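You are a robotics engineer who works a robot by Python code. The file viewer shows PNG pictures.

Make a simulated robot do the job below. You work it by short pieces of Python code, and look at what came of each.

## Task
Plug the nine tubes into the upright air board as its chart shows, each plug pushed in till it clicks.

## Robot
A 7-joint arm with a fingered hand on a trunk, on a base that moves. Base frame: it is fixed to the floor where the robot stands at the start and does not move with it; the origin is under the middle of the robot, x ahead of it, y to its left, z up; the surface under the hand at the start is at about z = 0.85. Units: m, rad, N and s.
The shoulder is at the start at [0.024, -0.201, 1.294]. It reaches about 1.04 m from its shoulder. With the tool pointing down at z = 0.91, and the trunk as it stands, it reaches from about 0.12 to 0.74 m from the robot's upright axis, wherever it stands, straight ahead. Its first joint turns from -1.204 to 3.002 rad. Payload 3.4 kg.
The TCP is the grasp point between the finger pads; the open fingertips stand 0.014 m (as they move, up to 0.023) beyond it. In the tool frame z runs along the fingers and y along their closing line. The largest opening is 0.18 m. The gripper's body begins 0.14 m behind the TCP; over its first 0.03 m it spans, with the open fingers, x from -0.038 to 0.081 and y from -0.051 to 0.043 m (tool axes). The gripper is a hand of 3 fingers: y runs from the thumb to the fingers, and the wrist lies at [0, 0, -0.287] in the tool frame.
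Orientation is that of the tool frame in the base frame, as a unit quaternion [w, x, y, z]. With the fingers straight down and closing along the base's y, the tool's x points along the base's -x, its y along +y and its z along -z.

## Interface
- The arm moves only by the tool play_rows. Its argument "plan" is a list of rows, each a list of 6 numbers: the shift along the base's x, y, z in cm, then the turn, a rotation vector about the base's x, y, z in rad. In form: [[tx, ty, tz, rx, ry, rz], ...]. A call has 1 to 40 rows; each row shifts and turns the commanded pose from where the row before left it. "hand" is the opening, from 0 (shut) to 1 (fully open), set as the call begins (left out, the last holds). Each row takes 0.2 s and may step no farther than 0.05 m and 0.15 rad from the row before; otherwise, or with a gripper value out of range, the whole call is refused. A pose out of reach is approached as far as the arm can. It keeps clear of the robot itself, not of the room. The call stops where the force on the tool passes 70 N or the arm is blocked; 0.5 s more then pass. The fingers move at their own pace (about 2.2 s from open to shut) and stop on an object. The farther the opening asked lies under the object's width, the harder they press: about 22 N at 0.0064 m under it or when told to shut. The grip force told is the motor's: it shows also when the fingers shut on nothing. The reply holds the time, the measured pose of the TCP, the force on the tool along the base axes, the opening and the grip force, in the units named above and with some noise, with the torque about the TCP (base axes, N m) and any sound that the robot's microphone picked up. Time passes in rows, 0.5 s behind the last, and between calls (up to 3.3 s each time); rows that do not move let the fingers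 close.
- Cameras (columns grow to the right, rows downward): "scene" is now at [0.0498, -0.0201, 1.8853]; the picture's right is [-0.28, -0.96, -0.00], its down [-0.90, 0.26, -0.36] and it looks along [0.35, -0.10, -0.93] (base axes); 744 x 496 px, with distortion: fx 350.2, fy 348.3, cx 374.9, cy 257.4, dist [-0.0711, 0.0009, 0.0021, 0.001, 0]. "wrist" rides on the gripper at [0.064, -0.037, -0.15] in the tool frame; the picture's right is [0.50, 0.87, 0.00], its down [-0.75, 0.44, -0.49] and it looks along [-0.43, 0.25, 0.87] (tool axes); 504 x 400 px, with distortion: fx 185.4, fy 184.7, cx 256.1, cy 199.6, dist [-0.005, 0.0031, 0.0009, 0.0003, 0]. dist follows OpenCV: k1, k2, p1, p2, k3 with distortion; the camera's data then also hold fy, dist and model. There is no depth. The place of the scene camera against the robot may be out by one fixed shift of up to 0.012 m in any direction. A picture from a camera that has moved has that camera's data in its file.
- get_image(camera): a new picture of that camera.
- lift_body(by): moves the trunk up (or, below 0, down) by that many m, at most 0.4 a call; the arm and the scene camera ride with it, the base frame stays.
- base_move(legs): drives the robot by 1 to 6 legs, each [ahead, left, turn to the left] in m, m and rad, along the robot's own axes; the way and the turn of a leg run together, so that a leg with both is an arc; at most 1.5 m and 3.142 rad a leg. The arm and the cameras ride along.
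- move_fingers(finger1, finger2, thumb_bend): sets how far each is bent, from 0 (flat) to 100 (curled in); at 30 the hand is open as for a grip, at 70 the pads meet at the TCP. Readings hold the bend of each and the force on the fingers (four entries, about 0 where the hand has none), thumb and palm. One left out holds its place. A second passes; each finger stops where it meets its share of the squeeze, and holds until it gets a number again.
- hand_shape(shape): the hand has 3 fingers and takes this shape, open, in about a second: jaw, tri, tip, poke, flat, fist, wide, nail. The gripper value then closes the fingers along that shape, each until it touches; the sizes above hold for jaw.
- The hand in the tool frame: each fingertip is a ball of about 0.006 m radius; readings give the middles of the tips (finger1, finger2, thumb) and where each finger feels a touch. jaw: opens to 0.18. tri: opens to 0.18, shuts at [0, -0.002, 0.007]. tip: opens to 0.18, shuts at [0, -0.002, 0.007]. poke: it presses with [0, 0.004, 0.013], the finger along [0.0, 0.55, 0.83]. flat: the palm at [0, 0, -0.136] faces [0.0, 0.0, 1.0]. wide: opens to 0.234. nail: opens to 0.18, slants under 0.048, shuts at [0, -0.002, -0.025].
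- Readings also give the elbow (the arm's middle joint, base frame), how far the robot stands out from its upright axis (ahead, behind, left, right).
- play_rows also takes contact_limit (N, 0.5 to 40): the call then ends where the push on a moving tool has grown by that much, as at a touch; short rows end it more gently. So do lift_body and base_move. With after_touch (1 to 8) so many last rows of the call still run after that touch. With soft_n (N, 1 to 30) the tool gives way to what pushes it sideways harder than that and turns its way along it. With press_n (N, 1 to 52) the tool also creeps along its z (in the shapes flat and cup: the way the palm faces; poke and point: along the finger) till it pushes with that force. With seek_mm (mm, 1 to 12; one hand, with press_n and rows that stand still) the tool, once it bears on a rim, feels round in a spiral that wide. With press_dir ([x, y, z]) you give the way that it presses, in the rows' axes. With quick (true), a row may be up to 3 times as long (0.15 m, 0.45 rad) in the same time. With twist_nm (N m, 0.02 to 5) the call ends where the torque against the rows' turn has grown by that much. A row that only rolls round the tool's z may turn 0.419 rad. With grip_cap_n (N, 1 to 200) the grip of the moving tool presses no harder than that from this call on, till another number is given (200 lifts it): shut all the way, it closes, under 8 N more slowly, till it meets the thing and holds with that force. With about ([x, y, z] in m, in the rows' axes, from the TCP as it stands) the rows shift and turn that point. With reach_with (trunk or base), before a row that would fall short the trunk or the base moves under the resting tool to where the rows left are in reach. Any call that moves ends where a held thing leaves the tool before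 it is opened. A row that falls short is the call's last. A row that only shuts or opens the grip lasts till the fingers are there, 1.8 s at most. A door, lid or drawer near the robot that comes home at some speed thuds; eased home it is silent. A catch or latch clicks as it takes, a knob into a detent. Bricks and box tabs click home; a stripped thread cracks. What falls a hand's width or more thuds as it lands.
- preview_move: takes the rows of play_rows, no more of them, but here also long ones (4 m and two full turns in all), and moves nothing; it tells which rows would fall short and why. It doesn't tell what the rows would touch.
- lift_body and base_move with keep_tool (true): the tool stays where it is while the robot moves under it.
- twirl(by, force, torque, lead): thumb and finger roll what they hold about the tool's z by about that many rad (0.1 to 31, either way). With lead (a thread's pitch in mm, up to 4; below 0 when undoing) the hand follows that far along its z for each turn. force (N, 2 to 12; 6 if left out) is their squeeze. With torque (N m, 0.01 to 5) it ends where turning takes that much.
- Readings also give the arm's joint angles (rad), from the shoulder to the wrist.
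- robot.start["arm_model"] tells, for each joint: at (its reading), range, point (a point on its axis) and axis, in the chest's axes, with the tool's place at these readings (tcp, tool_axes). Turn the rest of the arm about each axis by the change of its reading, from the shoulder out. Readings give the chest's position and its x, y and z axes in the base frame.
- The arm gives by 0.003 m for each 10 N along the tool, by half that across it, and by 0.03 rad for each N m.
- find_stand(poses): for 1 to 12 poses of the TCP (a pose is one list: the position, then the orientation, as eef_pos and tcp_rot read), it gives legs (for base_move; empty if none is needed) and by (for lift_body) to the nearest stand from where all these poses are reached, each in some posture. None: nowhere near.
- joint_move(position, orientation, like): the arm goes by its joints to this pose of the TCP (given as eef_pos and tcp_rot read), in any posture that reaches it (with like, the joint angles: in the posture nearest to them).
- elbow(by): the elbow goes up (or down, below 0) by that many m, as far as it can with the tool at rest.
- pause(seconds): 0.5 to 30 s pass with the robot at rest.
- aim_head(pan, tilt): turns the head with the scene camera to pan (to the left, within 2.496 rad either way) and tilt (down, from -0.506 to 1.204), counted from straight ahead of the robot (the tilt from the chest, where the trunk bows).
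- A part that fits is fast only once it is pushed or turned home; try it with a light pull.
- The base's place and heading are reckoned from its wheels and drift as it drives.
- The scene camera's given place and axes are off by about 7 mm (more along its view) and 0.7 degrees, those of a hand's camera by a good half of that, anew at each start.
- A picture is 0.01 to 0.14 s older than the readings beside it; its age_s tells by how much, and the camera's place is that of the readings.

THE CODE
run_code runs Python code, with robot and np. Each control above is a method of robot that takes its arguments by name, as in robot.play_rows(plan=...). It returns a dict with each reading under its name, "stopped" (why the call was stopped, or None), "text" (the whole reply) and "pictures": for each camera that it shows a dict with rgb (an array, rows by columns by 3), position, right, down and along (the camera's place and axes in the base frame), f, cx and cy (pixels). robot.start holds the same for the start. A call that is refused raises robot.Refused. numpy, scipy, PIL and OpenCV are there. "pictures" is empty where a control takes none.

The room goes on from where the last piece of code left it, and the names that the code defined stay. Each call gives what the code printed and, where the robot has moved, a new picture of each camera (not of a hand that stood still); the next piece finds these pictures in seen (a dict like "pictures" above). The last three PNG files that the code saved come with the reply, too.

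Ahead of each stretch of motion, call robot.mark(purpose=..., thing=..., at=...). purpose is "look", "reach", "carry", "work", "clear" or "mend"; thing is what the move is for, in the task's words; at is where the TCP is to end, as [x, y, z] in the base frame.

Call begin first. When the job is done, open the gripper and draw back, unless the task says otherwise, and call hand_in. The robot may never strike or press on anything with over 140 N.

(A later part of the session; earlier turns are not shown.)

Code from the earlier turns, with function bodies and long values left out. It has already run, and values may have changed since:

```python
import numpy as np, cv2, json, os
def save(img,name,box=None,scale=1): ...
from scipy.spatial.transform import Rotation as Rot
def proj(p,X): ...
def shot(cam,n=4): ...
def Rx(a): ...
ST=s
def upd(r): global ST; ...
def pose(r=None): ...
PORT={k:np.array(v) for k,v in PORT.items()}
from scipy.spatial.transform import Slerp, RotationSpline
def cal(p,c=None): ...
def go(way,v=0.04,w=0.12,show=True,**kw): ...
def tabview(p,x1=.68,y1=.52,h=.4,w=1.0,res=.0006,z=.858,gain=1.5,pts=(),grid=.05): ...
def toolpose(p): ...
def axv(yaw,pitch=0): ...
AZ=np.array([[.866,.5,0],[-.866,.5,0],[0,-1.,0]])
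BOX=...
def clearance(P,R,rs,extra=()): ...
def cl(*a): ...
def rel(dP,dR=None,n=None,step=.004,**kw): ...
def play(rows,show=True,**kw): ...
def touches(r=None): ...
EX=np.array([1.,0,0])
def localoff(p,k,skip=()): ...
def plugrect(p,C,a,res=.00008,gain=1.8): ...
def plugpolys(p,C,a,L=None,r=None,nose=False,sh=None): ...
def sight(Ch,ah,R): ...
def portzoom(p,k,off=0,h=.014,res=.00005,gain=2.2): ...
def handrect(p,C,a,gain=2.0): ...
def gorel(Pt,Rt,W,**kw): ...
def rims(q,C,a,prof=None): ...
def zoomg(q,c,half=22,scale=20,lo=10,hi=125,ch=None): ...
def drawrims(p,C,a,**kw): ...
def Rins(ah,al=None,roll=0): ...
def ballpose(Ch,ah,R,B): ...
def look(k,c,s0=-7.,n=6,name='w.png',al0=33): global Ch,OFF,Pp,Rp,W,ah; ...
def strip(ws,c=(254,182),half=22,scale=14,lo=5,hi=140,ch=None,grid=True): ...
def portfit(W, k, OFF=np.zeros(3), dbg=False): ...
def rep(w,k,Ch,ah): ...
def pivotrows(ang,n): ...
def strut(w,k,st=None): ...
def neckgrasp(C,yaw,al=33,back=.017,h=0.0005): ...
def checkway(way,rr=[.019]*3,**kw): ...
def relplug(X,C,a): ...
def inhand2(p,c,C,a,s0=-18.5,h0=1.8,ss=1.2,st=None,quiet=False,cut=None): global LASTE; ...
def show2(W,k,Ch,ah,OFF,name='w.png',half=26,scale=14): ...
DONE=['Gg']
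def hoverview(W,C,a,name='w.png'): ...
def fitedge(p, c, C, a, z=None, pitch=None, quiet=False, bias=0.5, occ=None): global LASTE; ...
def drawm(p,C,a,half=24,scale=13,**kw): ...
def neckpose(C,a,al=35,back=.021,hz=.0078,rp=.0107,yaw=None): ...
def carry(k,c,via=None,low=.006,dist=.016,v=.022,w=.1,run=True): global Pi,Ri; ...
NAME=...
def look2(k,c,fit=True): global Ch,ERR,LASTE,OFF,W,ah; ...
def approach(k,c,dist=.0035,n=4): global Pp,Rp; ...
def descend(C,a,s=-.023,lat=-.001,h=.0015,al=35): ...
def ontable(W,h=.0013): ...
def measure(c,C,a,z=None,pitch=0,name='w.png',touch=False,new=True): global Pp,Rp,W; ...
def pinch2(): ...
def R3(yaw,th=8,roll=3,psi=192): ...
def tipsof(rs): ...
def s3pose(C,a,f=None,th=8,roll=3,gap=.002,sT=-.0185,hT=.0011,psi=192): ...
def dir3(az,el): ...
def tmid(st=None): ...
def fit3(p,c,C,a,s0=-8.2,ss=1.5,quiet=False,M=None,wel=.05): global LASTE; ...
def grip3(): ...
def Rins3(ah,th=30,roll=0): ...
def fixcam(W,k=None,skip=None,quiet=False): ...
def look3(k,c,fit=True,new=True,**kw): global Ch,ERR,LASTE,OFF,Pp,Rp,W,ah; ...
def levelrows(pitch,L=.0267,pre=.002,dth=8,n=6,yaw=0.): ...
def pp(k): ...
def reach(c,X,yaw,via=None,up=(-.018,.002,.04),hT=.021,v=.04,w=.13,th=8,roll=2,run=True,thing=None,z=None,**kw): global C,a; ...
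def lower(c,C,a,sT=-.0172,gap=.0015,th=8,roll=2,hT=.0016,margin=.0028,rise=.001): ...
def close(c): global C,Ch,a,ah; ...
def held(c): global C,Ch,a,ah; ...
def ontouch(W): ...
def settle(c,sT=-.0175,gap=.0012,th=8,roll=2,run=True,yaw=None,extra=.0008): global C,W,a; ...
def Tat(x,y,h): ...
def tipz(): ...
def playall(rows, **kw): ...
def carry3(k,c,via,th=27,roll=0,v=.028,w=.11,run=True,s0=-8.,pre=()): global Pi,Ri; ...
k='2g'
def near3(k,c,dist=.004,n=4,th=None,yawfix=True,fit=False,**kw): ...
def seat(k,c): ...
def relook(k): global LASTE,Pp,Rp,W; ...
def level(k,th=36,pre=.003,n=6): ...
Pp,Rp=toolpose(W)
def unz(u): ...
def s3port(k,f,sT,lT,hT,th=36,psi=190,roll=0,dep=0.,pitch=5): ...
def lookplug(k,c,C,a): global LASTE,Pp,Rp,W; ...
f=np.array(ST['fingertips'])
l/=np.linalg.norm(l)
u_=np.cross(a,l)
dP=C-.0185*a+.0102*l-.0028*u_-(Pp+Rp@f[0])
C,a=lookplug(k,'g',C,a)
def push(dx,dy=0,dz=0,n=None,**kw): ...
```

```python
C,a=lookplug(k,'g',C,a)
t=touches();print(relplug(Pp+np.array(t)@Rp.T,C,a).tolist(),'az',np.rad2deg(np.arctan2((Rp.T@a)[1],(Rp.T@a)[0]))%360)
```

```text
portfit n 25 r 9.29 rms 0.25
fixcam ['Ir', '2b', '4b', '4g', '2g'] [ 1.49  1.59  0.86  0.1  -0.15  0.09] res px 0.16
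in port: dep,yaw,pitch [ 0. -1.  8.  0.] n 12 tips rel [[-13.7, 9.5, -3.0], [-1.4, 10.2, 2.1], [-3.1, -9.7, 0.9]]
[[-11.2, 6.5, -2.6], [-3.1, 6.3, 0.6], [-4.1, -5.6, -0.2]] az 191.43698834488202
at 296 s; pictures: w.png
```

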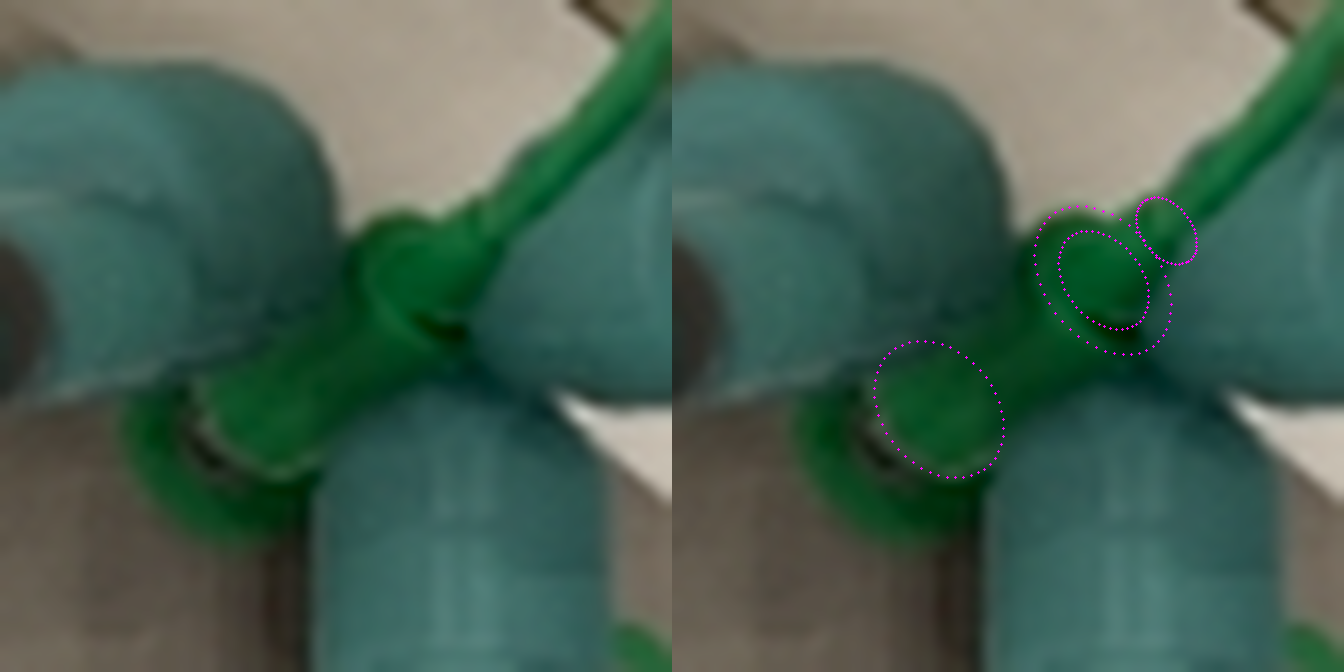

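```python
play([[0,0,.08,0,0,0]],grip_cap_n=40,show=False)
r=upd(robot.move_fingers(finger1=70.4,thumb_bend=70));grip3()
C,a=lookplug(k,'g',C,a)
t=touches();print([None if x is None else relplug(Pp+x@Rp.T,C,a).tolist() for x in t])
```

```text
F 7.9 3.2 13.4 tips [[6.8, 6.9, 7.6], [-6.7, 5.1, 7.2], [-1.0, -13.4, 10.2]] touch [[5.5, 2.0, 7.9], [-5.3, 0.6, 10.4], [-0.9, -9.8, 10.3]] ft [-5.03, -1.25, 0.92] t 298.2  []
portfit n 20 r 9.29 rms 0.14
fixcam ['Ir', '2b', '4b', '4g', '2g'] [ 0.69  1.56  1.57  0.14 -0.19 -0.01] res px 0.07
in port: dep,yaw,pitch [ 0. -1.  8.  0.] n 2 tips rel [[-13.5, 10.6, -1.2], [-1.7, 11.4, 5.5], [-2.1, -7.8, 1.7]]
[[-11.4, 6.0, -0.5], [-0.7, 6.7, 2.4], [-2.8, -4.3, 1.3]]
at 298 s; pictures: scene, wrist, w.png
```

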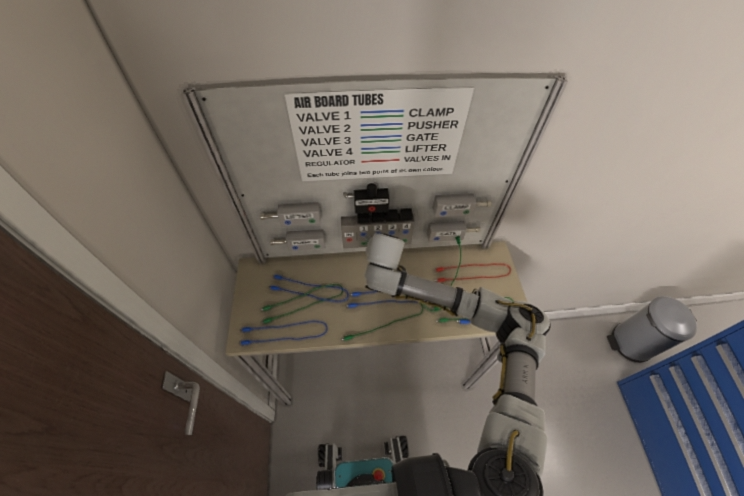

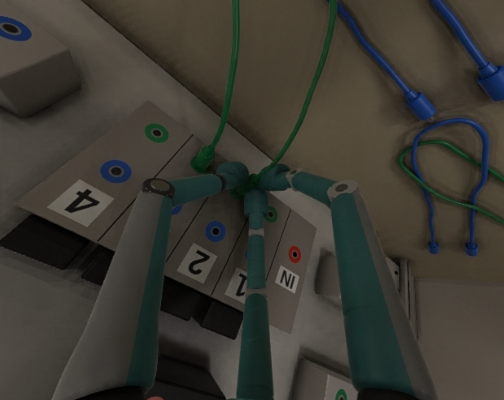

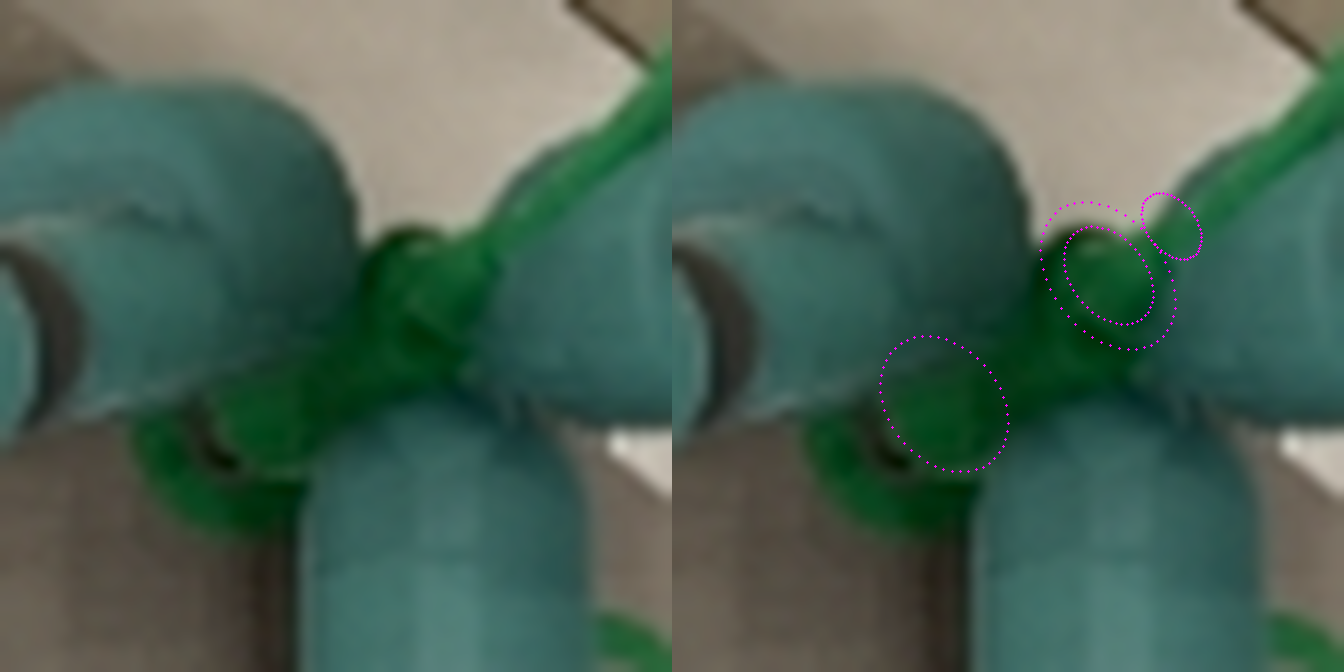

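```python
v=pp(k)
h=push(.005,np.clip(v[1],-.0015,.0015),np.clip(v[2],-.001,.001))
v=relook(k)
```

```text
port - pinch [20.8 -1.5  1.1] tilt 36.1
  F 11.4 7.5 18.4 tips [[8.9, 5.7, 8.9], [-4.4, 4.9, 9.1], [0.1, -12.8, 9.3]] touch [[8.4, 3.4, 8.7], [-3.9, 0.3, 11.7], [0.1, -10.2, 8.8]] ft [-11.7, -1.36, 0.69] t 299.6  []
  port - pinch [19.7 -1.   1.3] tilt 35.6
at 301 s; pictures: scene, wrist, w.png
```

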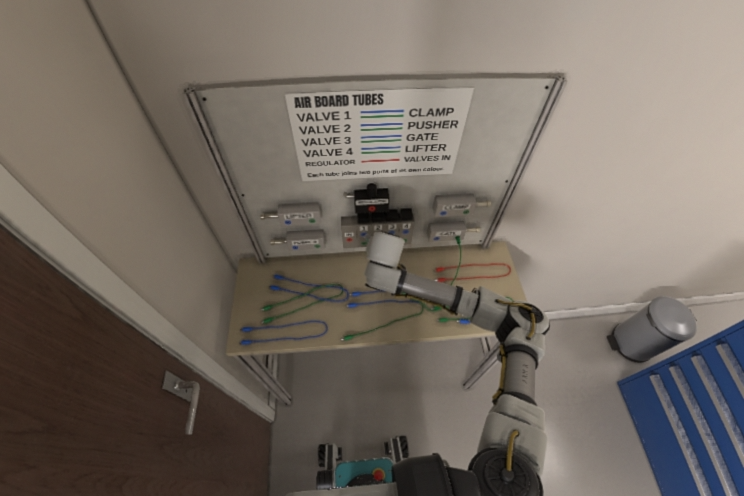

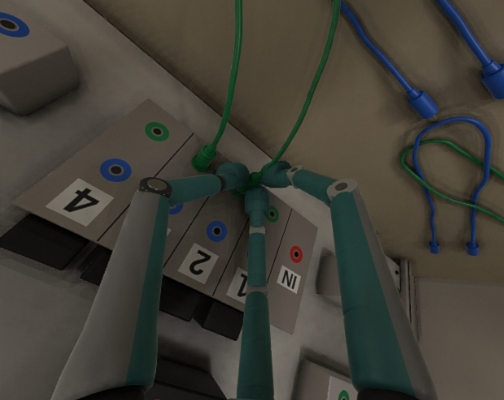

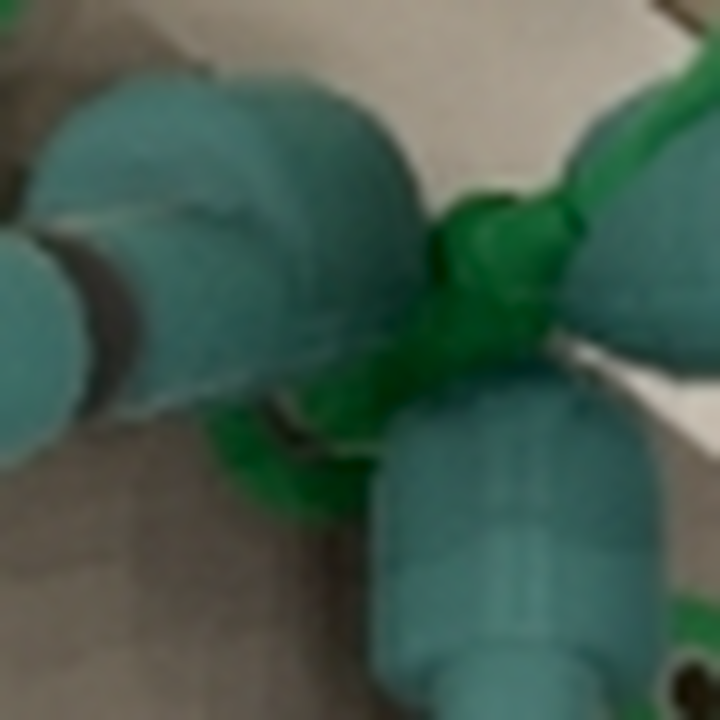

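```python
h=push(0,-.001,.0018,n=3)
v=relook(k)
```

```text
F 11.9 7.3 17.5 tips [[9.2, 4.7, 8.8], [-4.4, 4.9, 9.1], [0.1, -12.8, 9.3]] touch [[7.8, 2.3, 8.6], [-5.1, 1.5, 11.9], [-0.2, -10.3, 10.0]] ft [-12.15, -0.77, -1.06] t 301.6  []
  port - pinch [18.5 -1.2  0.2] tilt 35.6
at 302 s; pictures: scene, wrist, w.png
```

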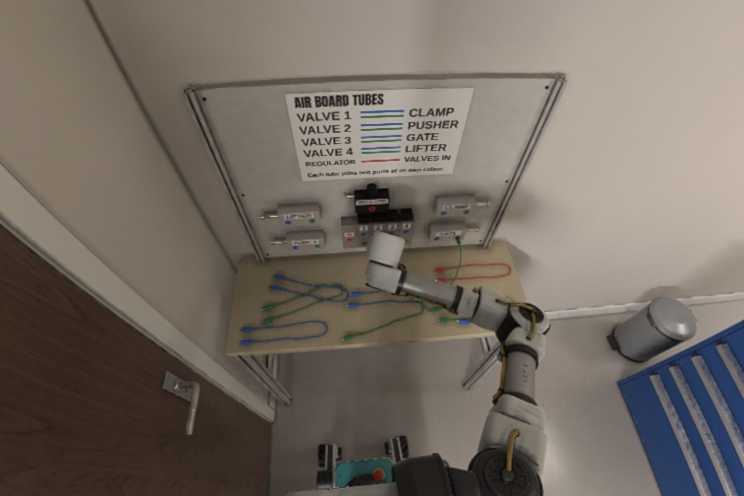

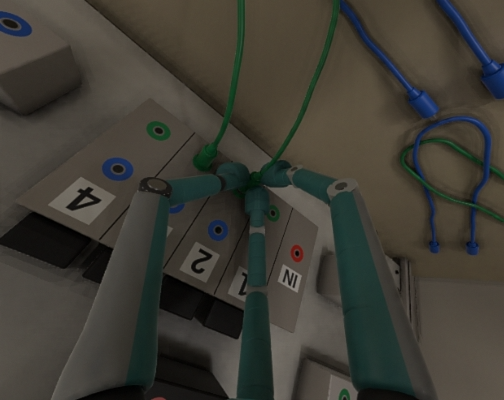

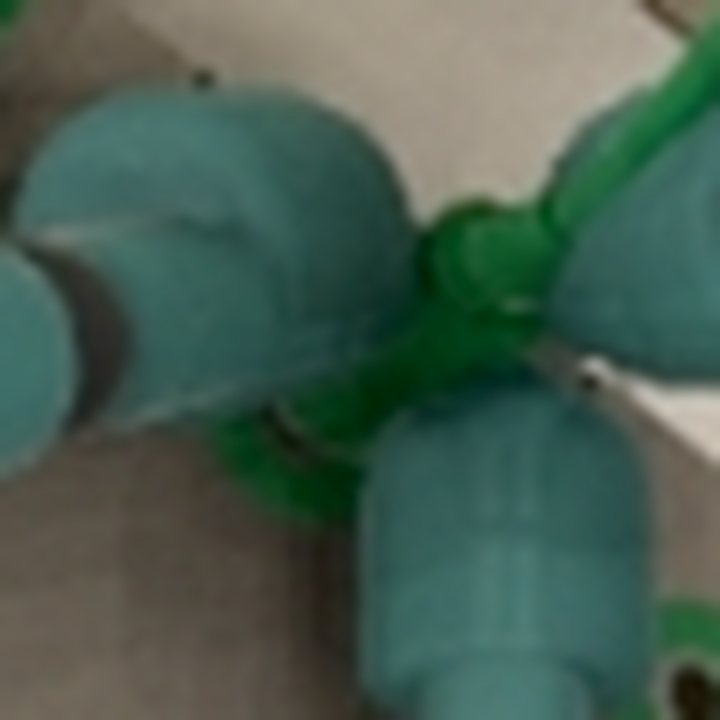

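```python
h=push(.003,-.0005,0)
v=relook(k)
```

```text
F 12.8 7.6 18.0 tips [[10.4, 5.5, 8.8], [-4.4, 4.9, 9.1], [0.1, -12.8, 9.3]] touch [[9.6, 1.6, 9.3], [-5.0, 0.9, 13.3], [0.4, -9.8, 10.2]] ft [-15.38, -0.07, -0.2] t 302.5  []
  port - pinch [17.3 -0.8  0.5] tilt 35.5
at 303 s; pictures: scene, wrist, w.png
```

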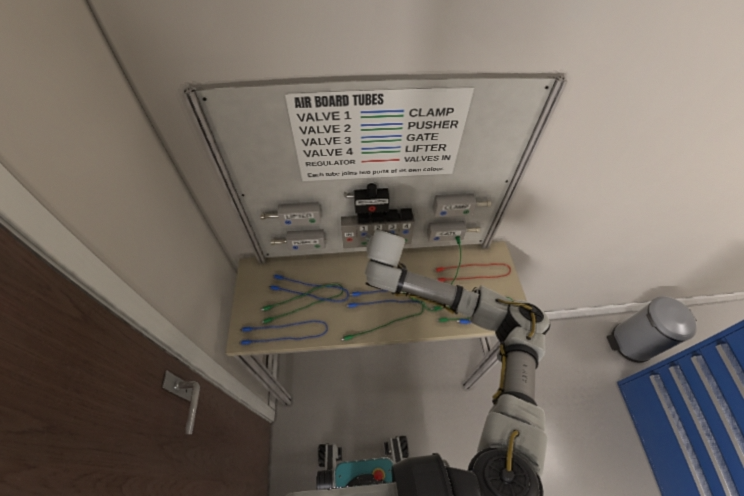

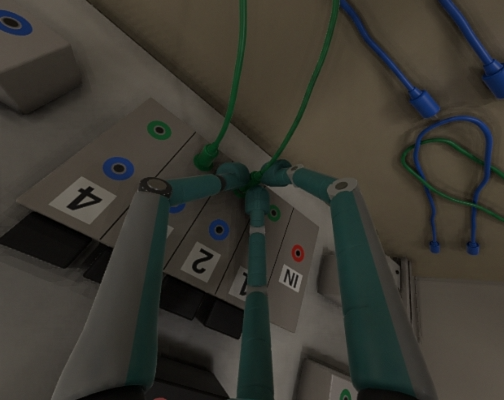

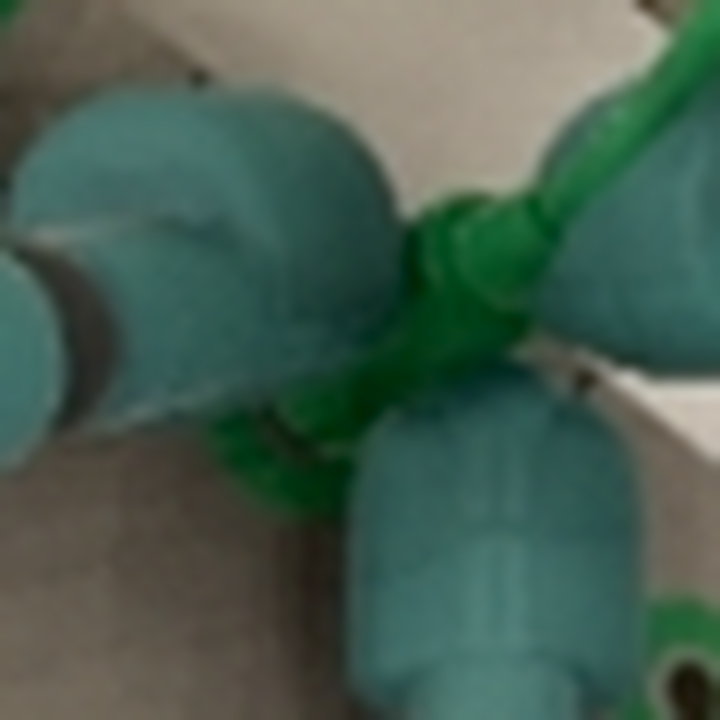

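```python
W=fixcam(shot('wrist',12),k);Pp,Rp=toolpose(W);q=cal(W)
im,fz=zoomg(q,proj(q,PORT[k]-.012*EX),20,18,5,90);im2=im.copy()
for dep,col in ((0,(255,0,255)),(.003,(255,255,0)),(.0065,(0,255,255))):
    aa=axv(-2,1);Cc=PORT[k]+[dep,0,0]-.019*aa
    for rg in rims(q,Cc,aa,[(12.,6.2),(-11.5,6.2)]):
        for pt in fz(rg): cv2.circle(im2,(int(round(pt[0])),int(round(pt[1]))),1,col,-1)
for rg in rims(q,PORT[k],EX,[(0,3.3),(0,9.4)]):
    for pt in fz(rg): cv2.circle(im2,(int(round(pt[0])),int(round(pt[1]))),1,(255,255,255),-1)
save(np.hstack([im,im2]),'w.png')
im,fz=zoomg(q,proj(q,PORT['3g']-.012*EX),20,18,5,90);im2=im.copy()
for dep,col in ((.0065,(0,255,255)),):
    aa=axv(0,0);Cc=PORT['3g']+[dep,0,0]-.019*aa
    for rg in rims(q,Cc,aa,[(12.,6.2),(-11.5,6.2),(-19.5,2.7)]):
        for pt in fz(rg): cv2.circle(im2,(int(round(pt[0])),int(round(pt[1]))),1,col,-1)
save(np.hstack([im,im2]),'w2.png')
f=np.array(ST['fingertips']);print(((Pp+f@Rp.T-PORT[k])*1e3).round(1),((Pp+np.array(touches())@Rp.T-PORT[k])*1e3).round(1),cl(Pp,Rp,[.012,.0065,.013]))
```

```text
portfit n 16 r 9.30 rms 0.14
fixcam ['Ir', '1g', '2b', '4b', '4g', '2g'] [ 0.26  2.53  0.8   0.18 -0.09 -0.12] res px 0.20
[[-30.7   8.3  -6.4]
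 [-18.6  10.3   1.9]
 [-19.5  -7.9   0.9]] [[-29.2   4.6  -5.9]
 [-15.1   6.5  -0.8]
 [-19.6  -5.   -0.3]] valves 10.7 #21
at 303 s; pictures: w.png, w2.png
```

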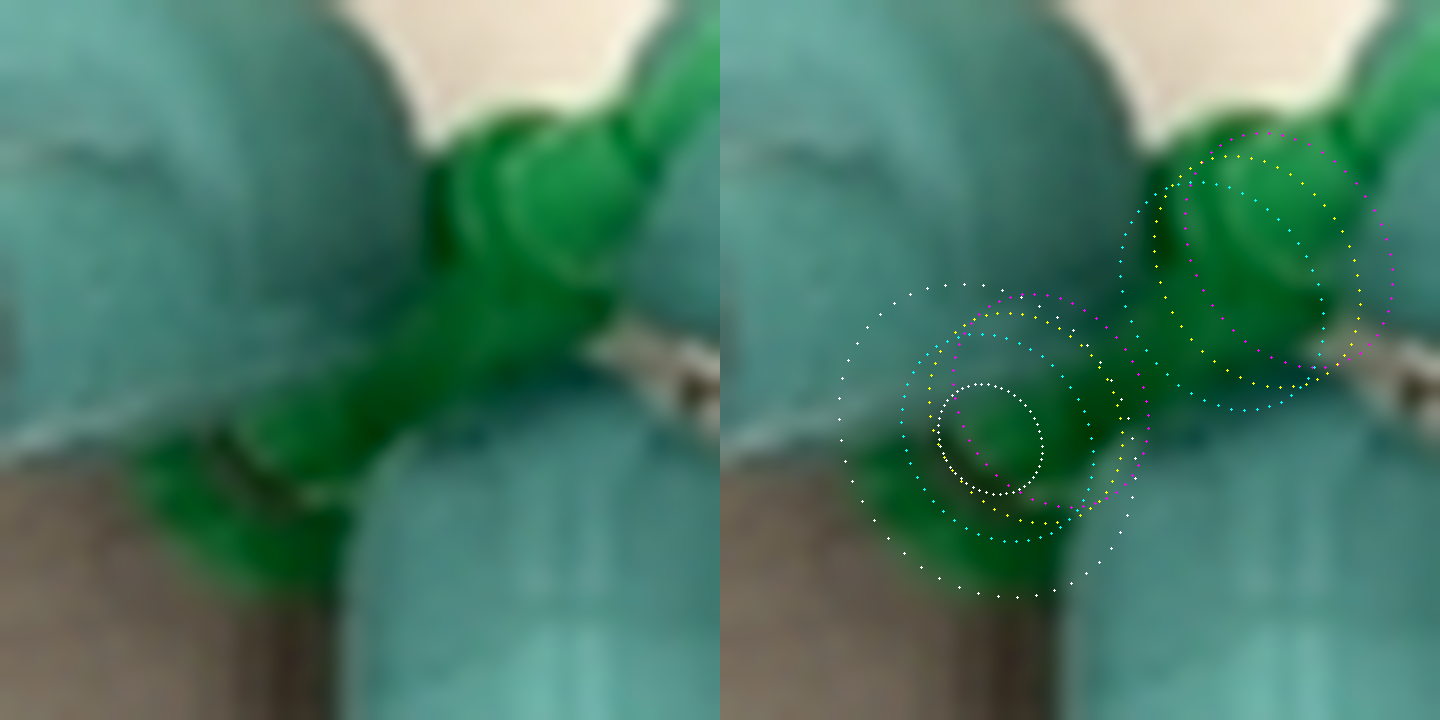

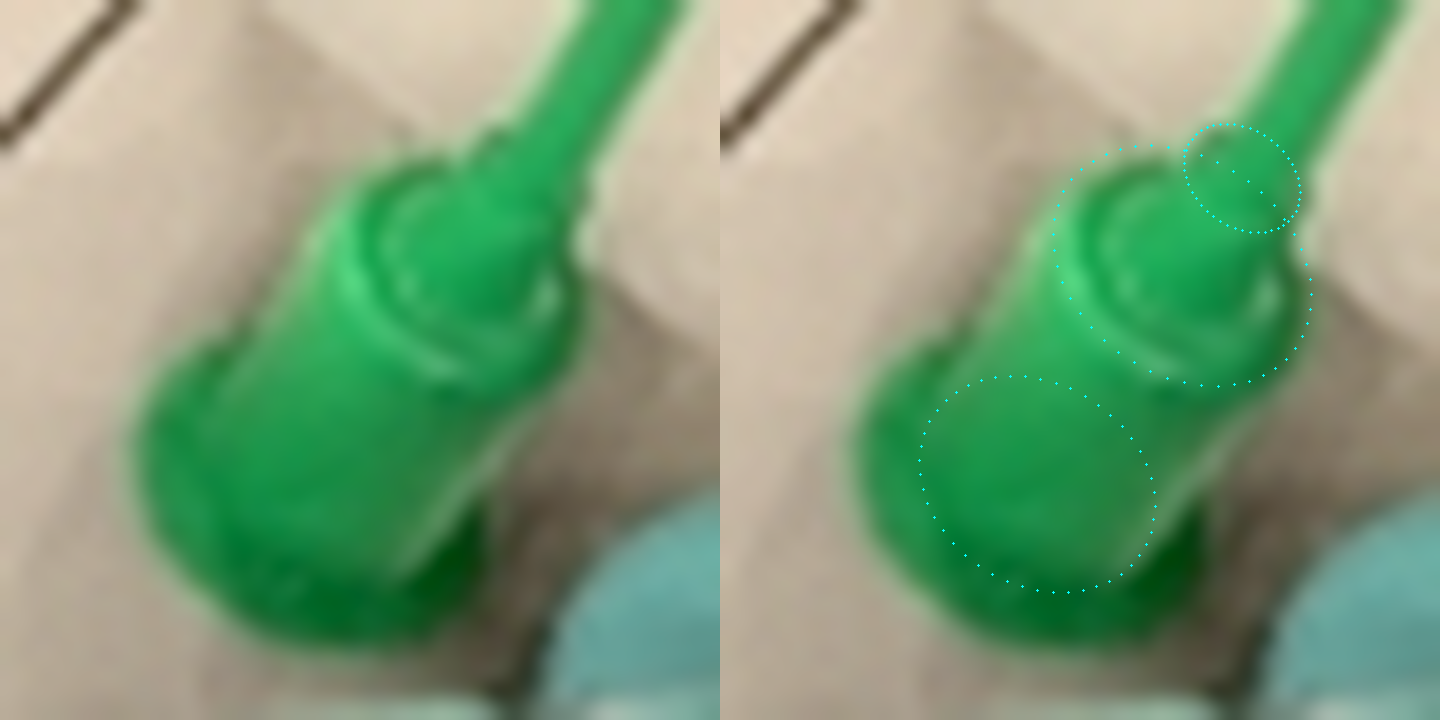

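```python
robot.mark(purpose='mend',thing='plug caught at the mouth of port '+NAME[k],at=(pose()[0]+[-.014,0,.002]).round(3).tolist())
h=push(-.0075,0,0,n=3)
h=push(-.006,0,.002,n=3)
W=fixcam(shot('wrist',8),k);Pp,Rp=toolpose(W);q=cal(W)
im,fz=zoomg(q,proj(q,PORT[k]-.012*EX),22,16,5,110);save(im,'w.png');v=pp(k)
```

```text
F 10.9 7.3 16.3 tips [[10.6, 5.6, 9.4], [-6.1, 4.8, 8.4], [0.1, -12.8, 9.3]] touch [[7.4, 1.4, 9.0], [-5.7, 1.5, 13.7], [0.3, -9.8, 9.3]] ft [-3.64, 0.03, -0.57] t 303.6  []
  F 10.7 8.0 14.5 tips [[9.2, 4.3, 9.0], [-8.5, 3.1, 8.3], [0.1, -12.8, 9.3]] touch [[8.6, 1.1, 9.0], [-8.3, -0.3, 15.0], [0.2, -9.4, 10.6]] ft [2.35, 1.58, 0.24] t 305.0  []
portfit n 16 r 9.30 rms 0.12
fixcam ['Gb', 'Ir', '1g', '2b', '4b', '4g', '2g'] [ 0.4   1.35  0.76  0.09 -0.13 -0.03] res px 0.23
  port - pinch [21.3 -0.5 -2.4] tilt 36.1
at 305 s; pictures: scene, wrist, w.png
```

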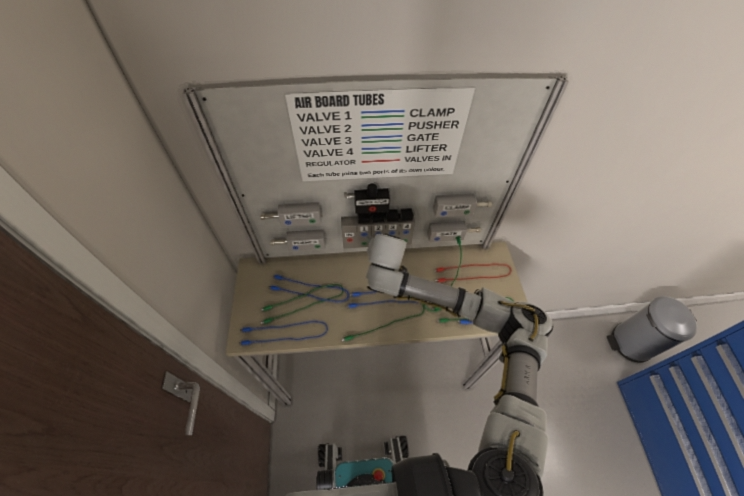

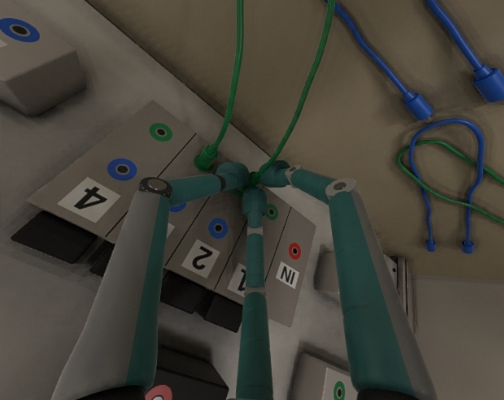

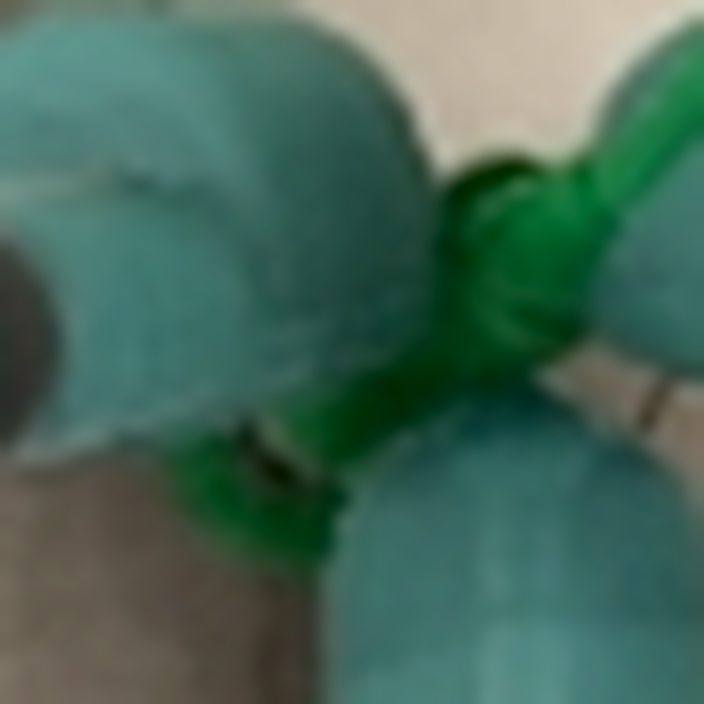

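```python
h=push(-.005,.0005,-.002,n=3)
W=fixcam(shot('wrist',8),k);Pp,Rp=toolpose(W);q=cal(W)
im,fz=zoomg(q,proj(q,PORT[k]-.012*EX),22,16,5,110);save(im,'w.png');v=pp(k)
```

```text
['heard: thud']
  F 0.1 0.0 0.0 tips [[7.1, 2.4, 7.6], [-6.6, 4.4, 8.2], [-0.6, -6.5, 8.2]] touch [None, None, None] ft [-0.3, -0.3, 0.1] t 306.0 stopped in row 4: the held thing left the tool; the commanded pose is now the measured one ['heard: thud']
portfit n 19 r 9.30 rms 0.12
fixcam ['Gb', 'Ir', '2b', '4b', '4g', '2g'] [ 0.08  1.79  1.49  0.02 -0.13  0.11] res px 0.10
Traceback (most recent call last):
  File "code189", line 4, in <module>
    im,fz=zoomg(q,proj(q,PORT[k]-.012*EX),22,16,5,110);save(im,'w.png');v=pp(k)
                                                                          ~~^^^
  File "code152", line 3, in pp
    v=PORT[k]-(Pp+Rp@tmid());print('  port - pinch',(v*1e3).round(1),'tilt %.1f'%np.rad2deg(np.arcsin(Rp[0,2])));return v
                  ~~^~~~~~~
ValueError: matmul: Input operand 1 does not have enough dimensions (has 0, gufunc core with signature (n?,k),(k,m?)->(n?,m?) requires 1)
at 306 s; pictures: scene, wrist, w.png
```

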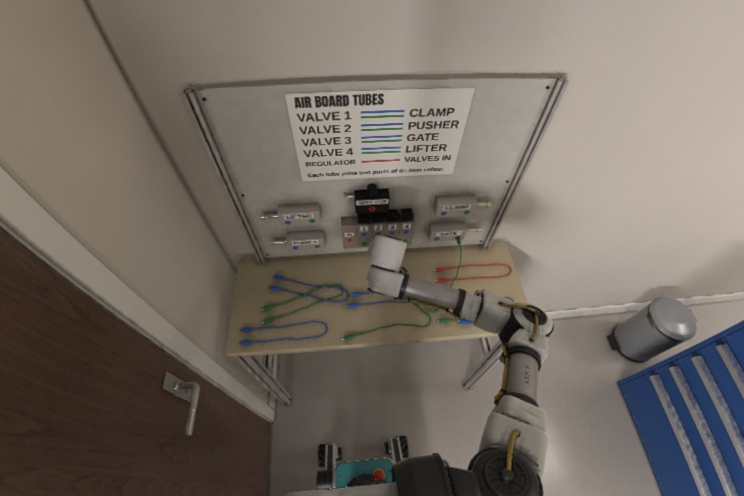

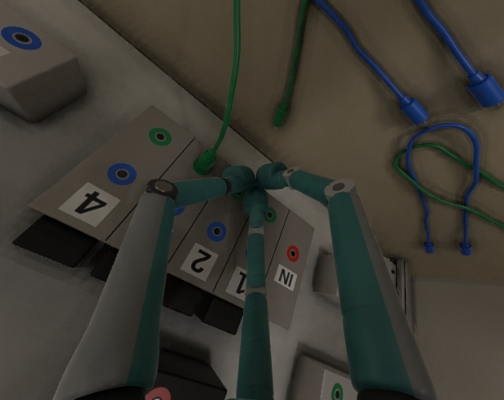

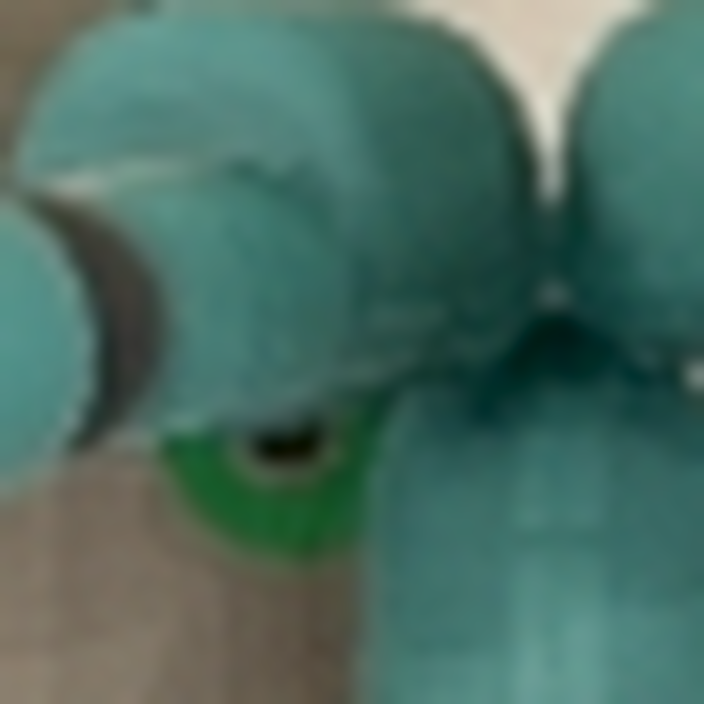

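```python
save(tabview(cal(W),x1=.64,y1=.14,h=.24,w=.28,res=.0003,grid=.02),'w.png')
S=shot('scene',6);save(tabview(cal(S),x1=.66,h=.4),'s.png')
```

```text
at 306 s; pictures: w.png, s.png
```

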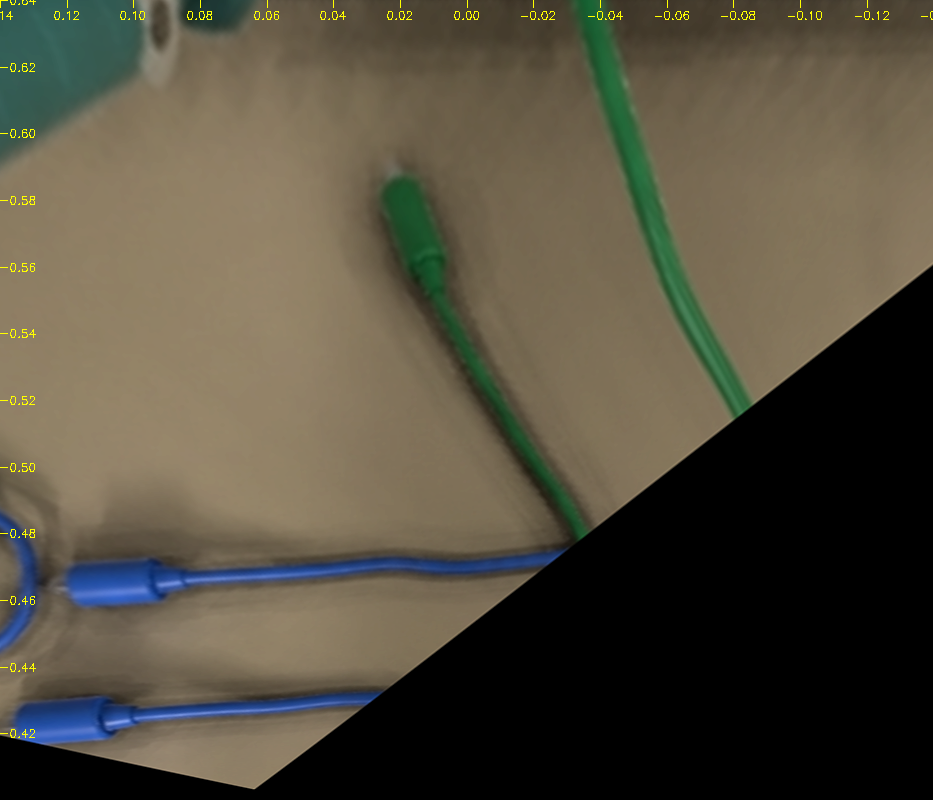

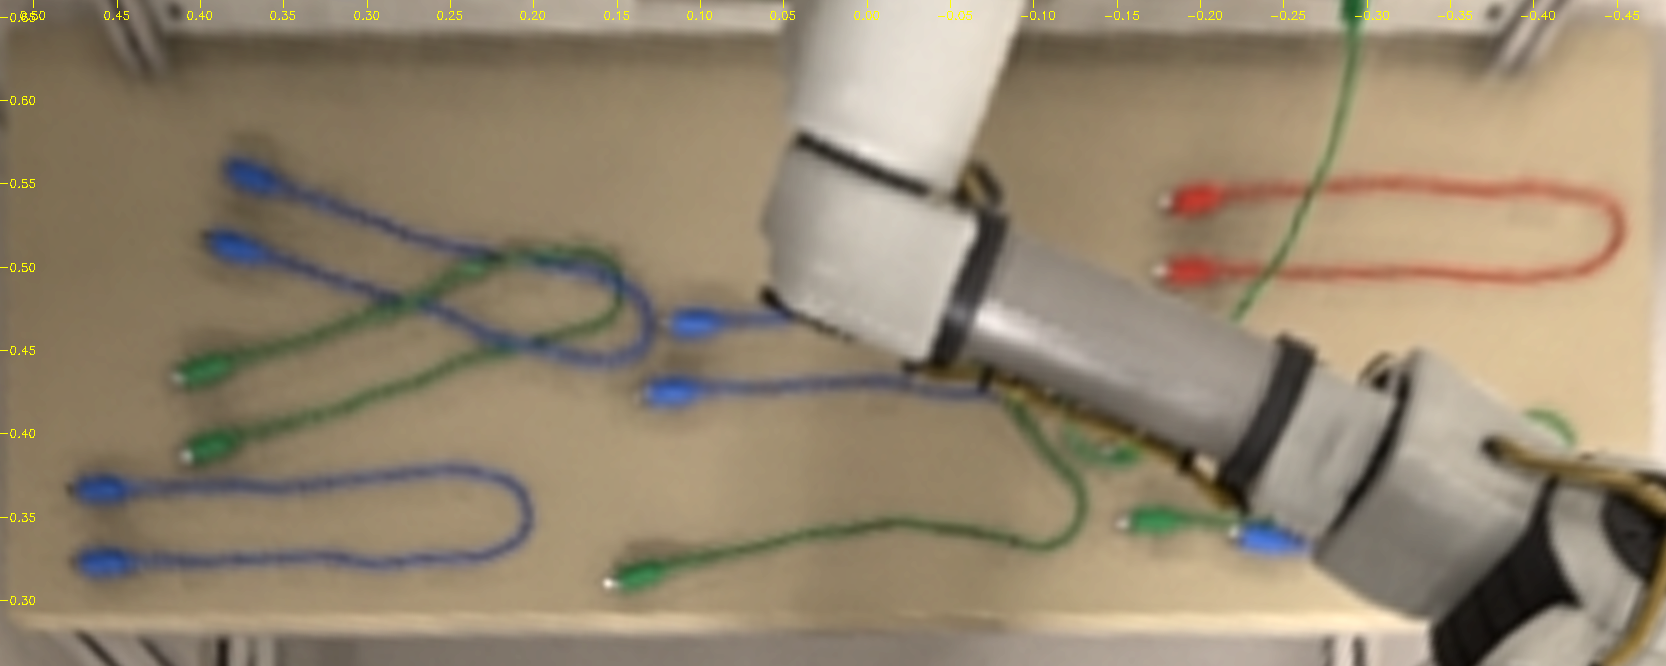

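```python
def addplug(k):
    X=PORT[k];BOX['p'+k]=([X[0]-.034,X[1]-.0065,X[2]-.0065],[X[0],X[1]+.0065,X[2]+.0065])
    BOX['t'+k]=([X[0]-.07,X[1]-.008,X[2]-.014],[X[0]-.034,X[1]+.008,X[2]+.003])
for k_ in DONE: addplug(k_)
tip=np.array([.545,-.011,.8595]);out=[]
for psi in range(130,260,10):
    for th in (5,10,15,20):
        for roll in (-10,-15,-20,-25):
            Rt=R3(0,th,roll,psi);Pt=tip-Rt@[0,0,.007];c=clearance(Pt,Rt,[.007]*3)[0]
            if c[1][0]>12: out.append((round(np.hypot(th,roll)),psi,th,roll,c))
for o in sorted(out)[:14]: print(o)
```

```text
(32, 160, 20, -25, ('t3g', (np.float64(12.7), 57)))
at 306 s; pictures: none, as the robot has not moved
```

```python
Rs=R3(0,20,-28,165);Rs2=R3(25,12,-14,178);Rs3=R3(52,2,0,192)
def tipat(X,R_): return np.array(X)-R_@[0,0,.007]
P,R=pose()
way=[(P+[-.035,.012,.012],R),(tipat([.50,.045,.94],Rs),Slerp([0,1],Rot.from_matrix([R,Rs]))(.8).as_matrix()),(tipat([.53,.005,.885],Rs),Rs),(tipat([.540,-.016,.873],Rs),Rs),(tipat([.541,-.016,.8625],Rs),Rs)]
checkway(way,[.007]*3,v=.025)
f=np.array(ST['fingertips']);print(((way[-1][0]+f@Rs.T)*1e3).round(1))
nail=np.array([f[i]+[0,0,.0073]+AZ[i]*.002+s_*.0045*np.cross([0,0,1],AZ[i]) for i in range(3) for s_ in(-1,1)])
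print(((way[-1][0]+nail@Rs.T)*1e3).round(1))
```

```text
12 ['t3g 21.9 #46', 't3g 30.5 #46', 't3g 36.9 #45', 't3g 41.2 #45', 't3g 46.3 #46', 't3g 51.1 #46', 't3g 46.7 #48', 't3g 31.0 #51', 't3g 15.7 #53', 't3g 8.2 #54', 't3g 9.3 #55', 't3g 10.7 #57']
every row is in reach
fingertips at the last pose, as now bent (base frame): [[0.536, -0.013, 0.858], [0.548, -0.013, 0.863], [0.54, -0.023, 0.865]]
[[535.3 -13.6 858.2]
 [548.5 -13.1 862.6]
 [540.4 -22.4 864.2]]
[[533.5 -19.1 851.6]
 [539.5 -12.5 850.5]
 [551.7 -11.9 854.5]
 [553.9 -19.2 859.3]
 [546.5 -27.7 860.7]
 [538.3 -27.1 857. ]]
at 306 s; pictures: scene, wrist
```

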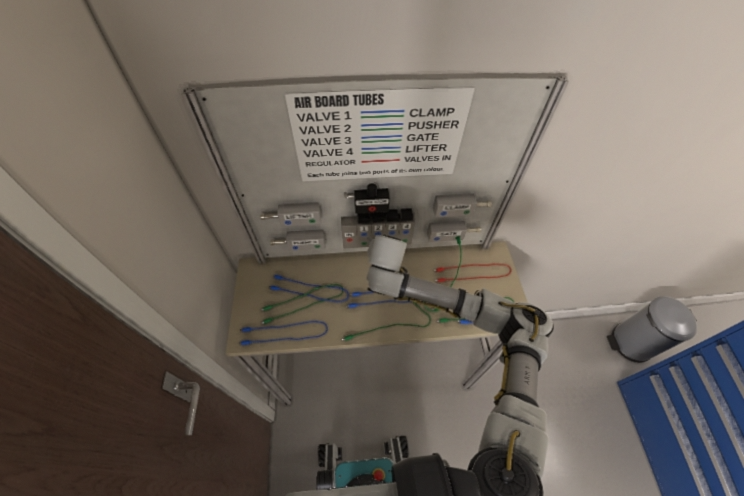

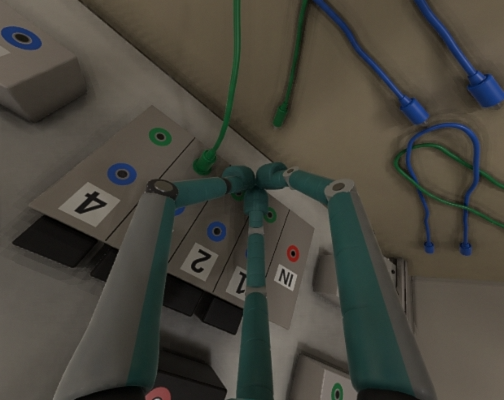

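```python
way[-1]=(tipat([.541,-.014,.8638],Rs),Rs);way[-2]=(tipat([.540,-.014,.875],Rs),Rs)
robot.mark(purpose='mend',thing='fallen green plug: sweep it out from under the valve block',at=way[-1][0].round(3).tolist())
go(way,v=.025,show=False,hand=0.0);grip3();tipz()
W=shot('wrist',4);Pp,Rp=toolpose(W);f=np.array(ST['fingertips'])
save(tabview(cal(W),x1=.61,y1=.08,h=.14,w=.16,res=.00022,z=.854,grid=.01,pts=Pp+f@Rp.T),'w.png')
```

```text
F 0.1 0.0 0.0 tips [[4.0, 2.0, 6.9], [-2.6, 2.7, 6.8], [-0.1, -2.4, 6.2]] touch [None, None, None] ft [-0.5, -0.1, 0.3] t 308.9  []
  tip heights (eef) [13.1 15.6 17. ]
at 309 s; pictures: scene, wrist, w.png
```

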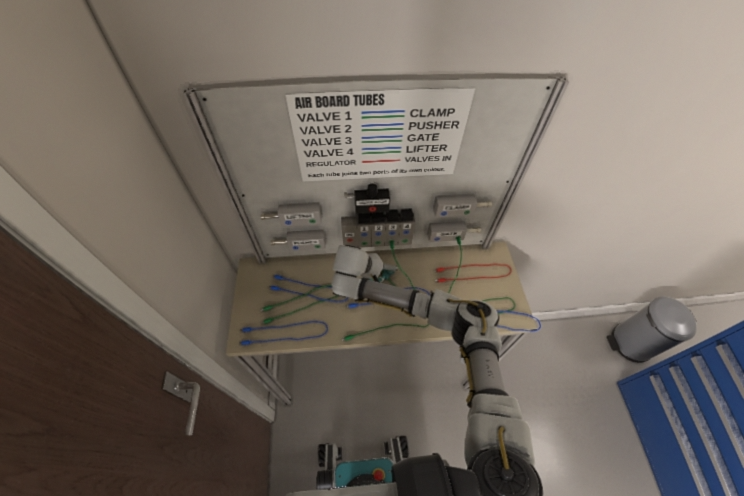

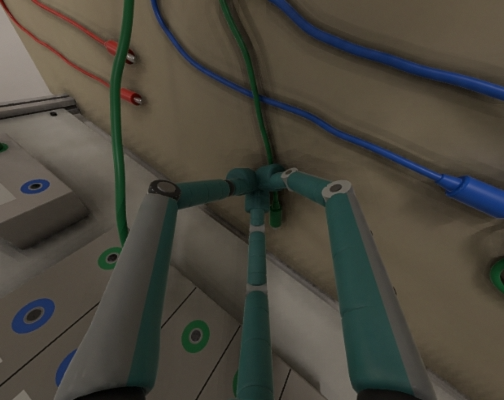

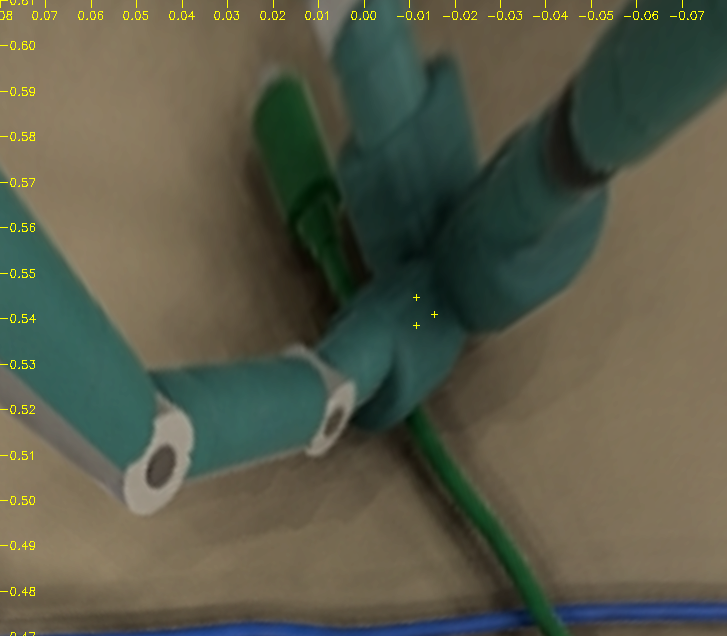

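```python
P,R=pose();f=np.array(ST['fingertips'])
def nails(f): return np.array([f[i]+[0,0,.0073]+AZ[i]*.002+s_*.0045*np.cross([0,0,1],AZ[i]) for i in range(3) for s_ in(-1,1)])
def lowat(x,y,R_,h=.0013):
    Pt=np.array([x,y,0.])-R_@[0,0,.007];Pt[2]=.8503+h-(nails(f)@R_.T)[:,2].min();return (Pt,R_)
Rs3=R3(45,4,-3,188)
way=[lowat(.541,-.013,Rs),lowat(.534,.006,Slerp([0,1],Rot.from_matrix([Rs,Rs2]))(.6).as_matrix()),lowat(.520,.030,Rs2),lowat(.501,.053,Rs3)]
checkway(way,[.004]*3,v=.01,w=.08)
go(way,v=.01,w=.08,show=False);grip3();tipz()
W=shot('wrist',4);Pp,Rp=toolpose(W);f=np.array(ST['fingertips'])
save(tabview(cal(W),x1=.58,y1=.14,h=.14,w=.16,res=.00022,z=.854,grid=.01,pts=Pp+f@Rp.T),'w.png')
```

```text
18 ['t3g 10.4 #57', 't3g 9.5 #57', 't3g 6.5 #57', 't3g 3.7 #57', 't3g 1.0 #57', 't3g -1.6 #57', 't3g -3.8 #57', 't3g -4.3 #57', 't3g -1.9 #57', 't3g 0.6 #57', 't3g 3.5 #57', 't3g 7.3 #57', 't3g 11.4 #57', 't3g 15.5 #57', 't3g 19.4 #57', 't3g 22.8 #57', 't3g 24.7 #57', 't3g 25.3 #58']
every row is in reach
fingertips at the last pose, as now bent (base frame): [[0.497, 0.051, 0.858], [0.5, 0.058, 0.858], [0.503, 0.051, 0.859]]
  F 0.0 0.0 0.0 tips [[4.0, 2.0, 6.9], [-2.6, 3.9, 7.6], [-0.1, -2.4, 6.2]] touch [None, None, None] ft [0.1, -0.3, 0.3] t 313.0  []
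  tip heights (eef) [7.6 7.1 8.8]
at 313 s; pictures: scene, wrist, w.png
```

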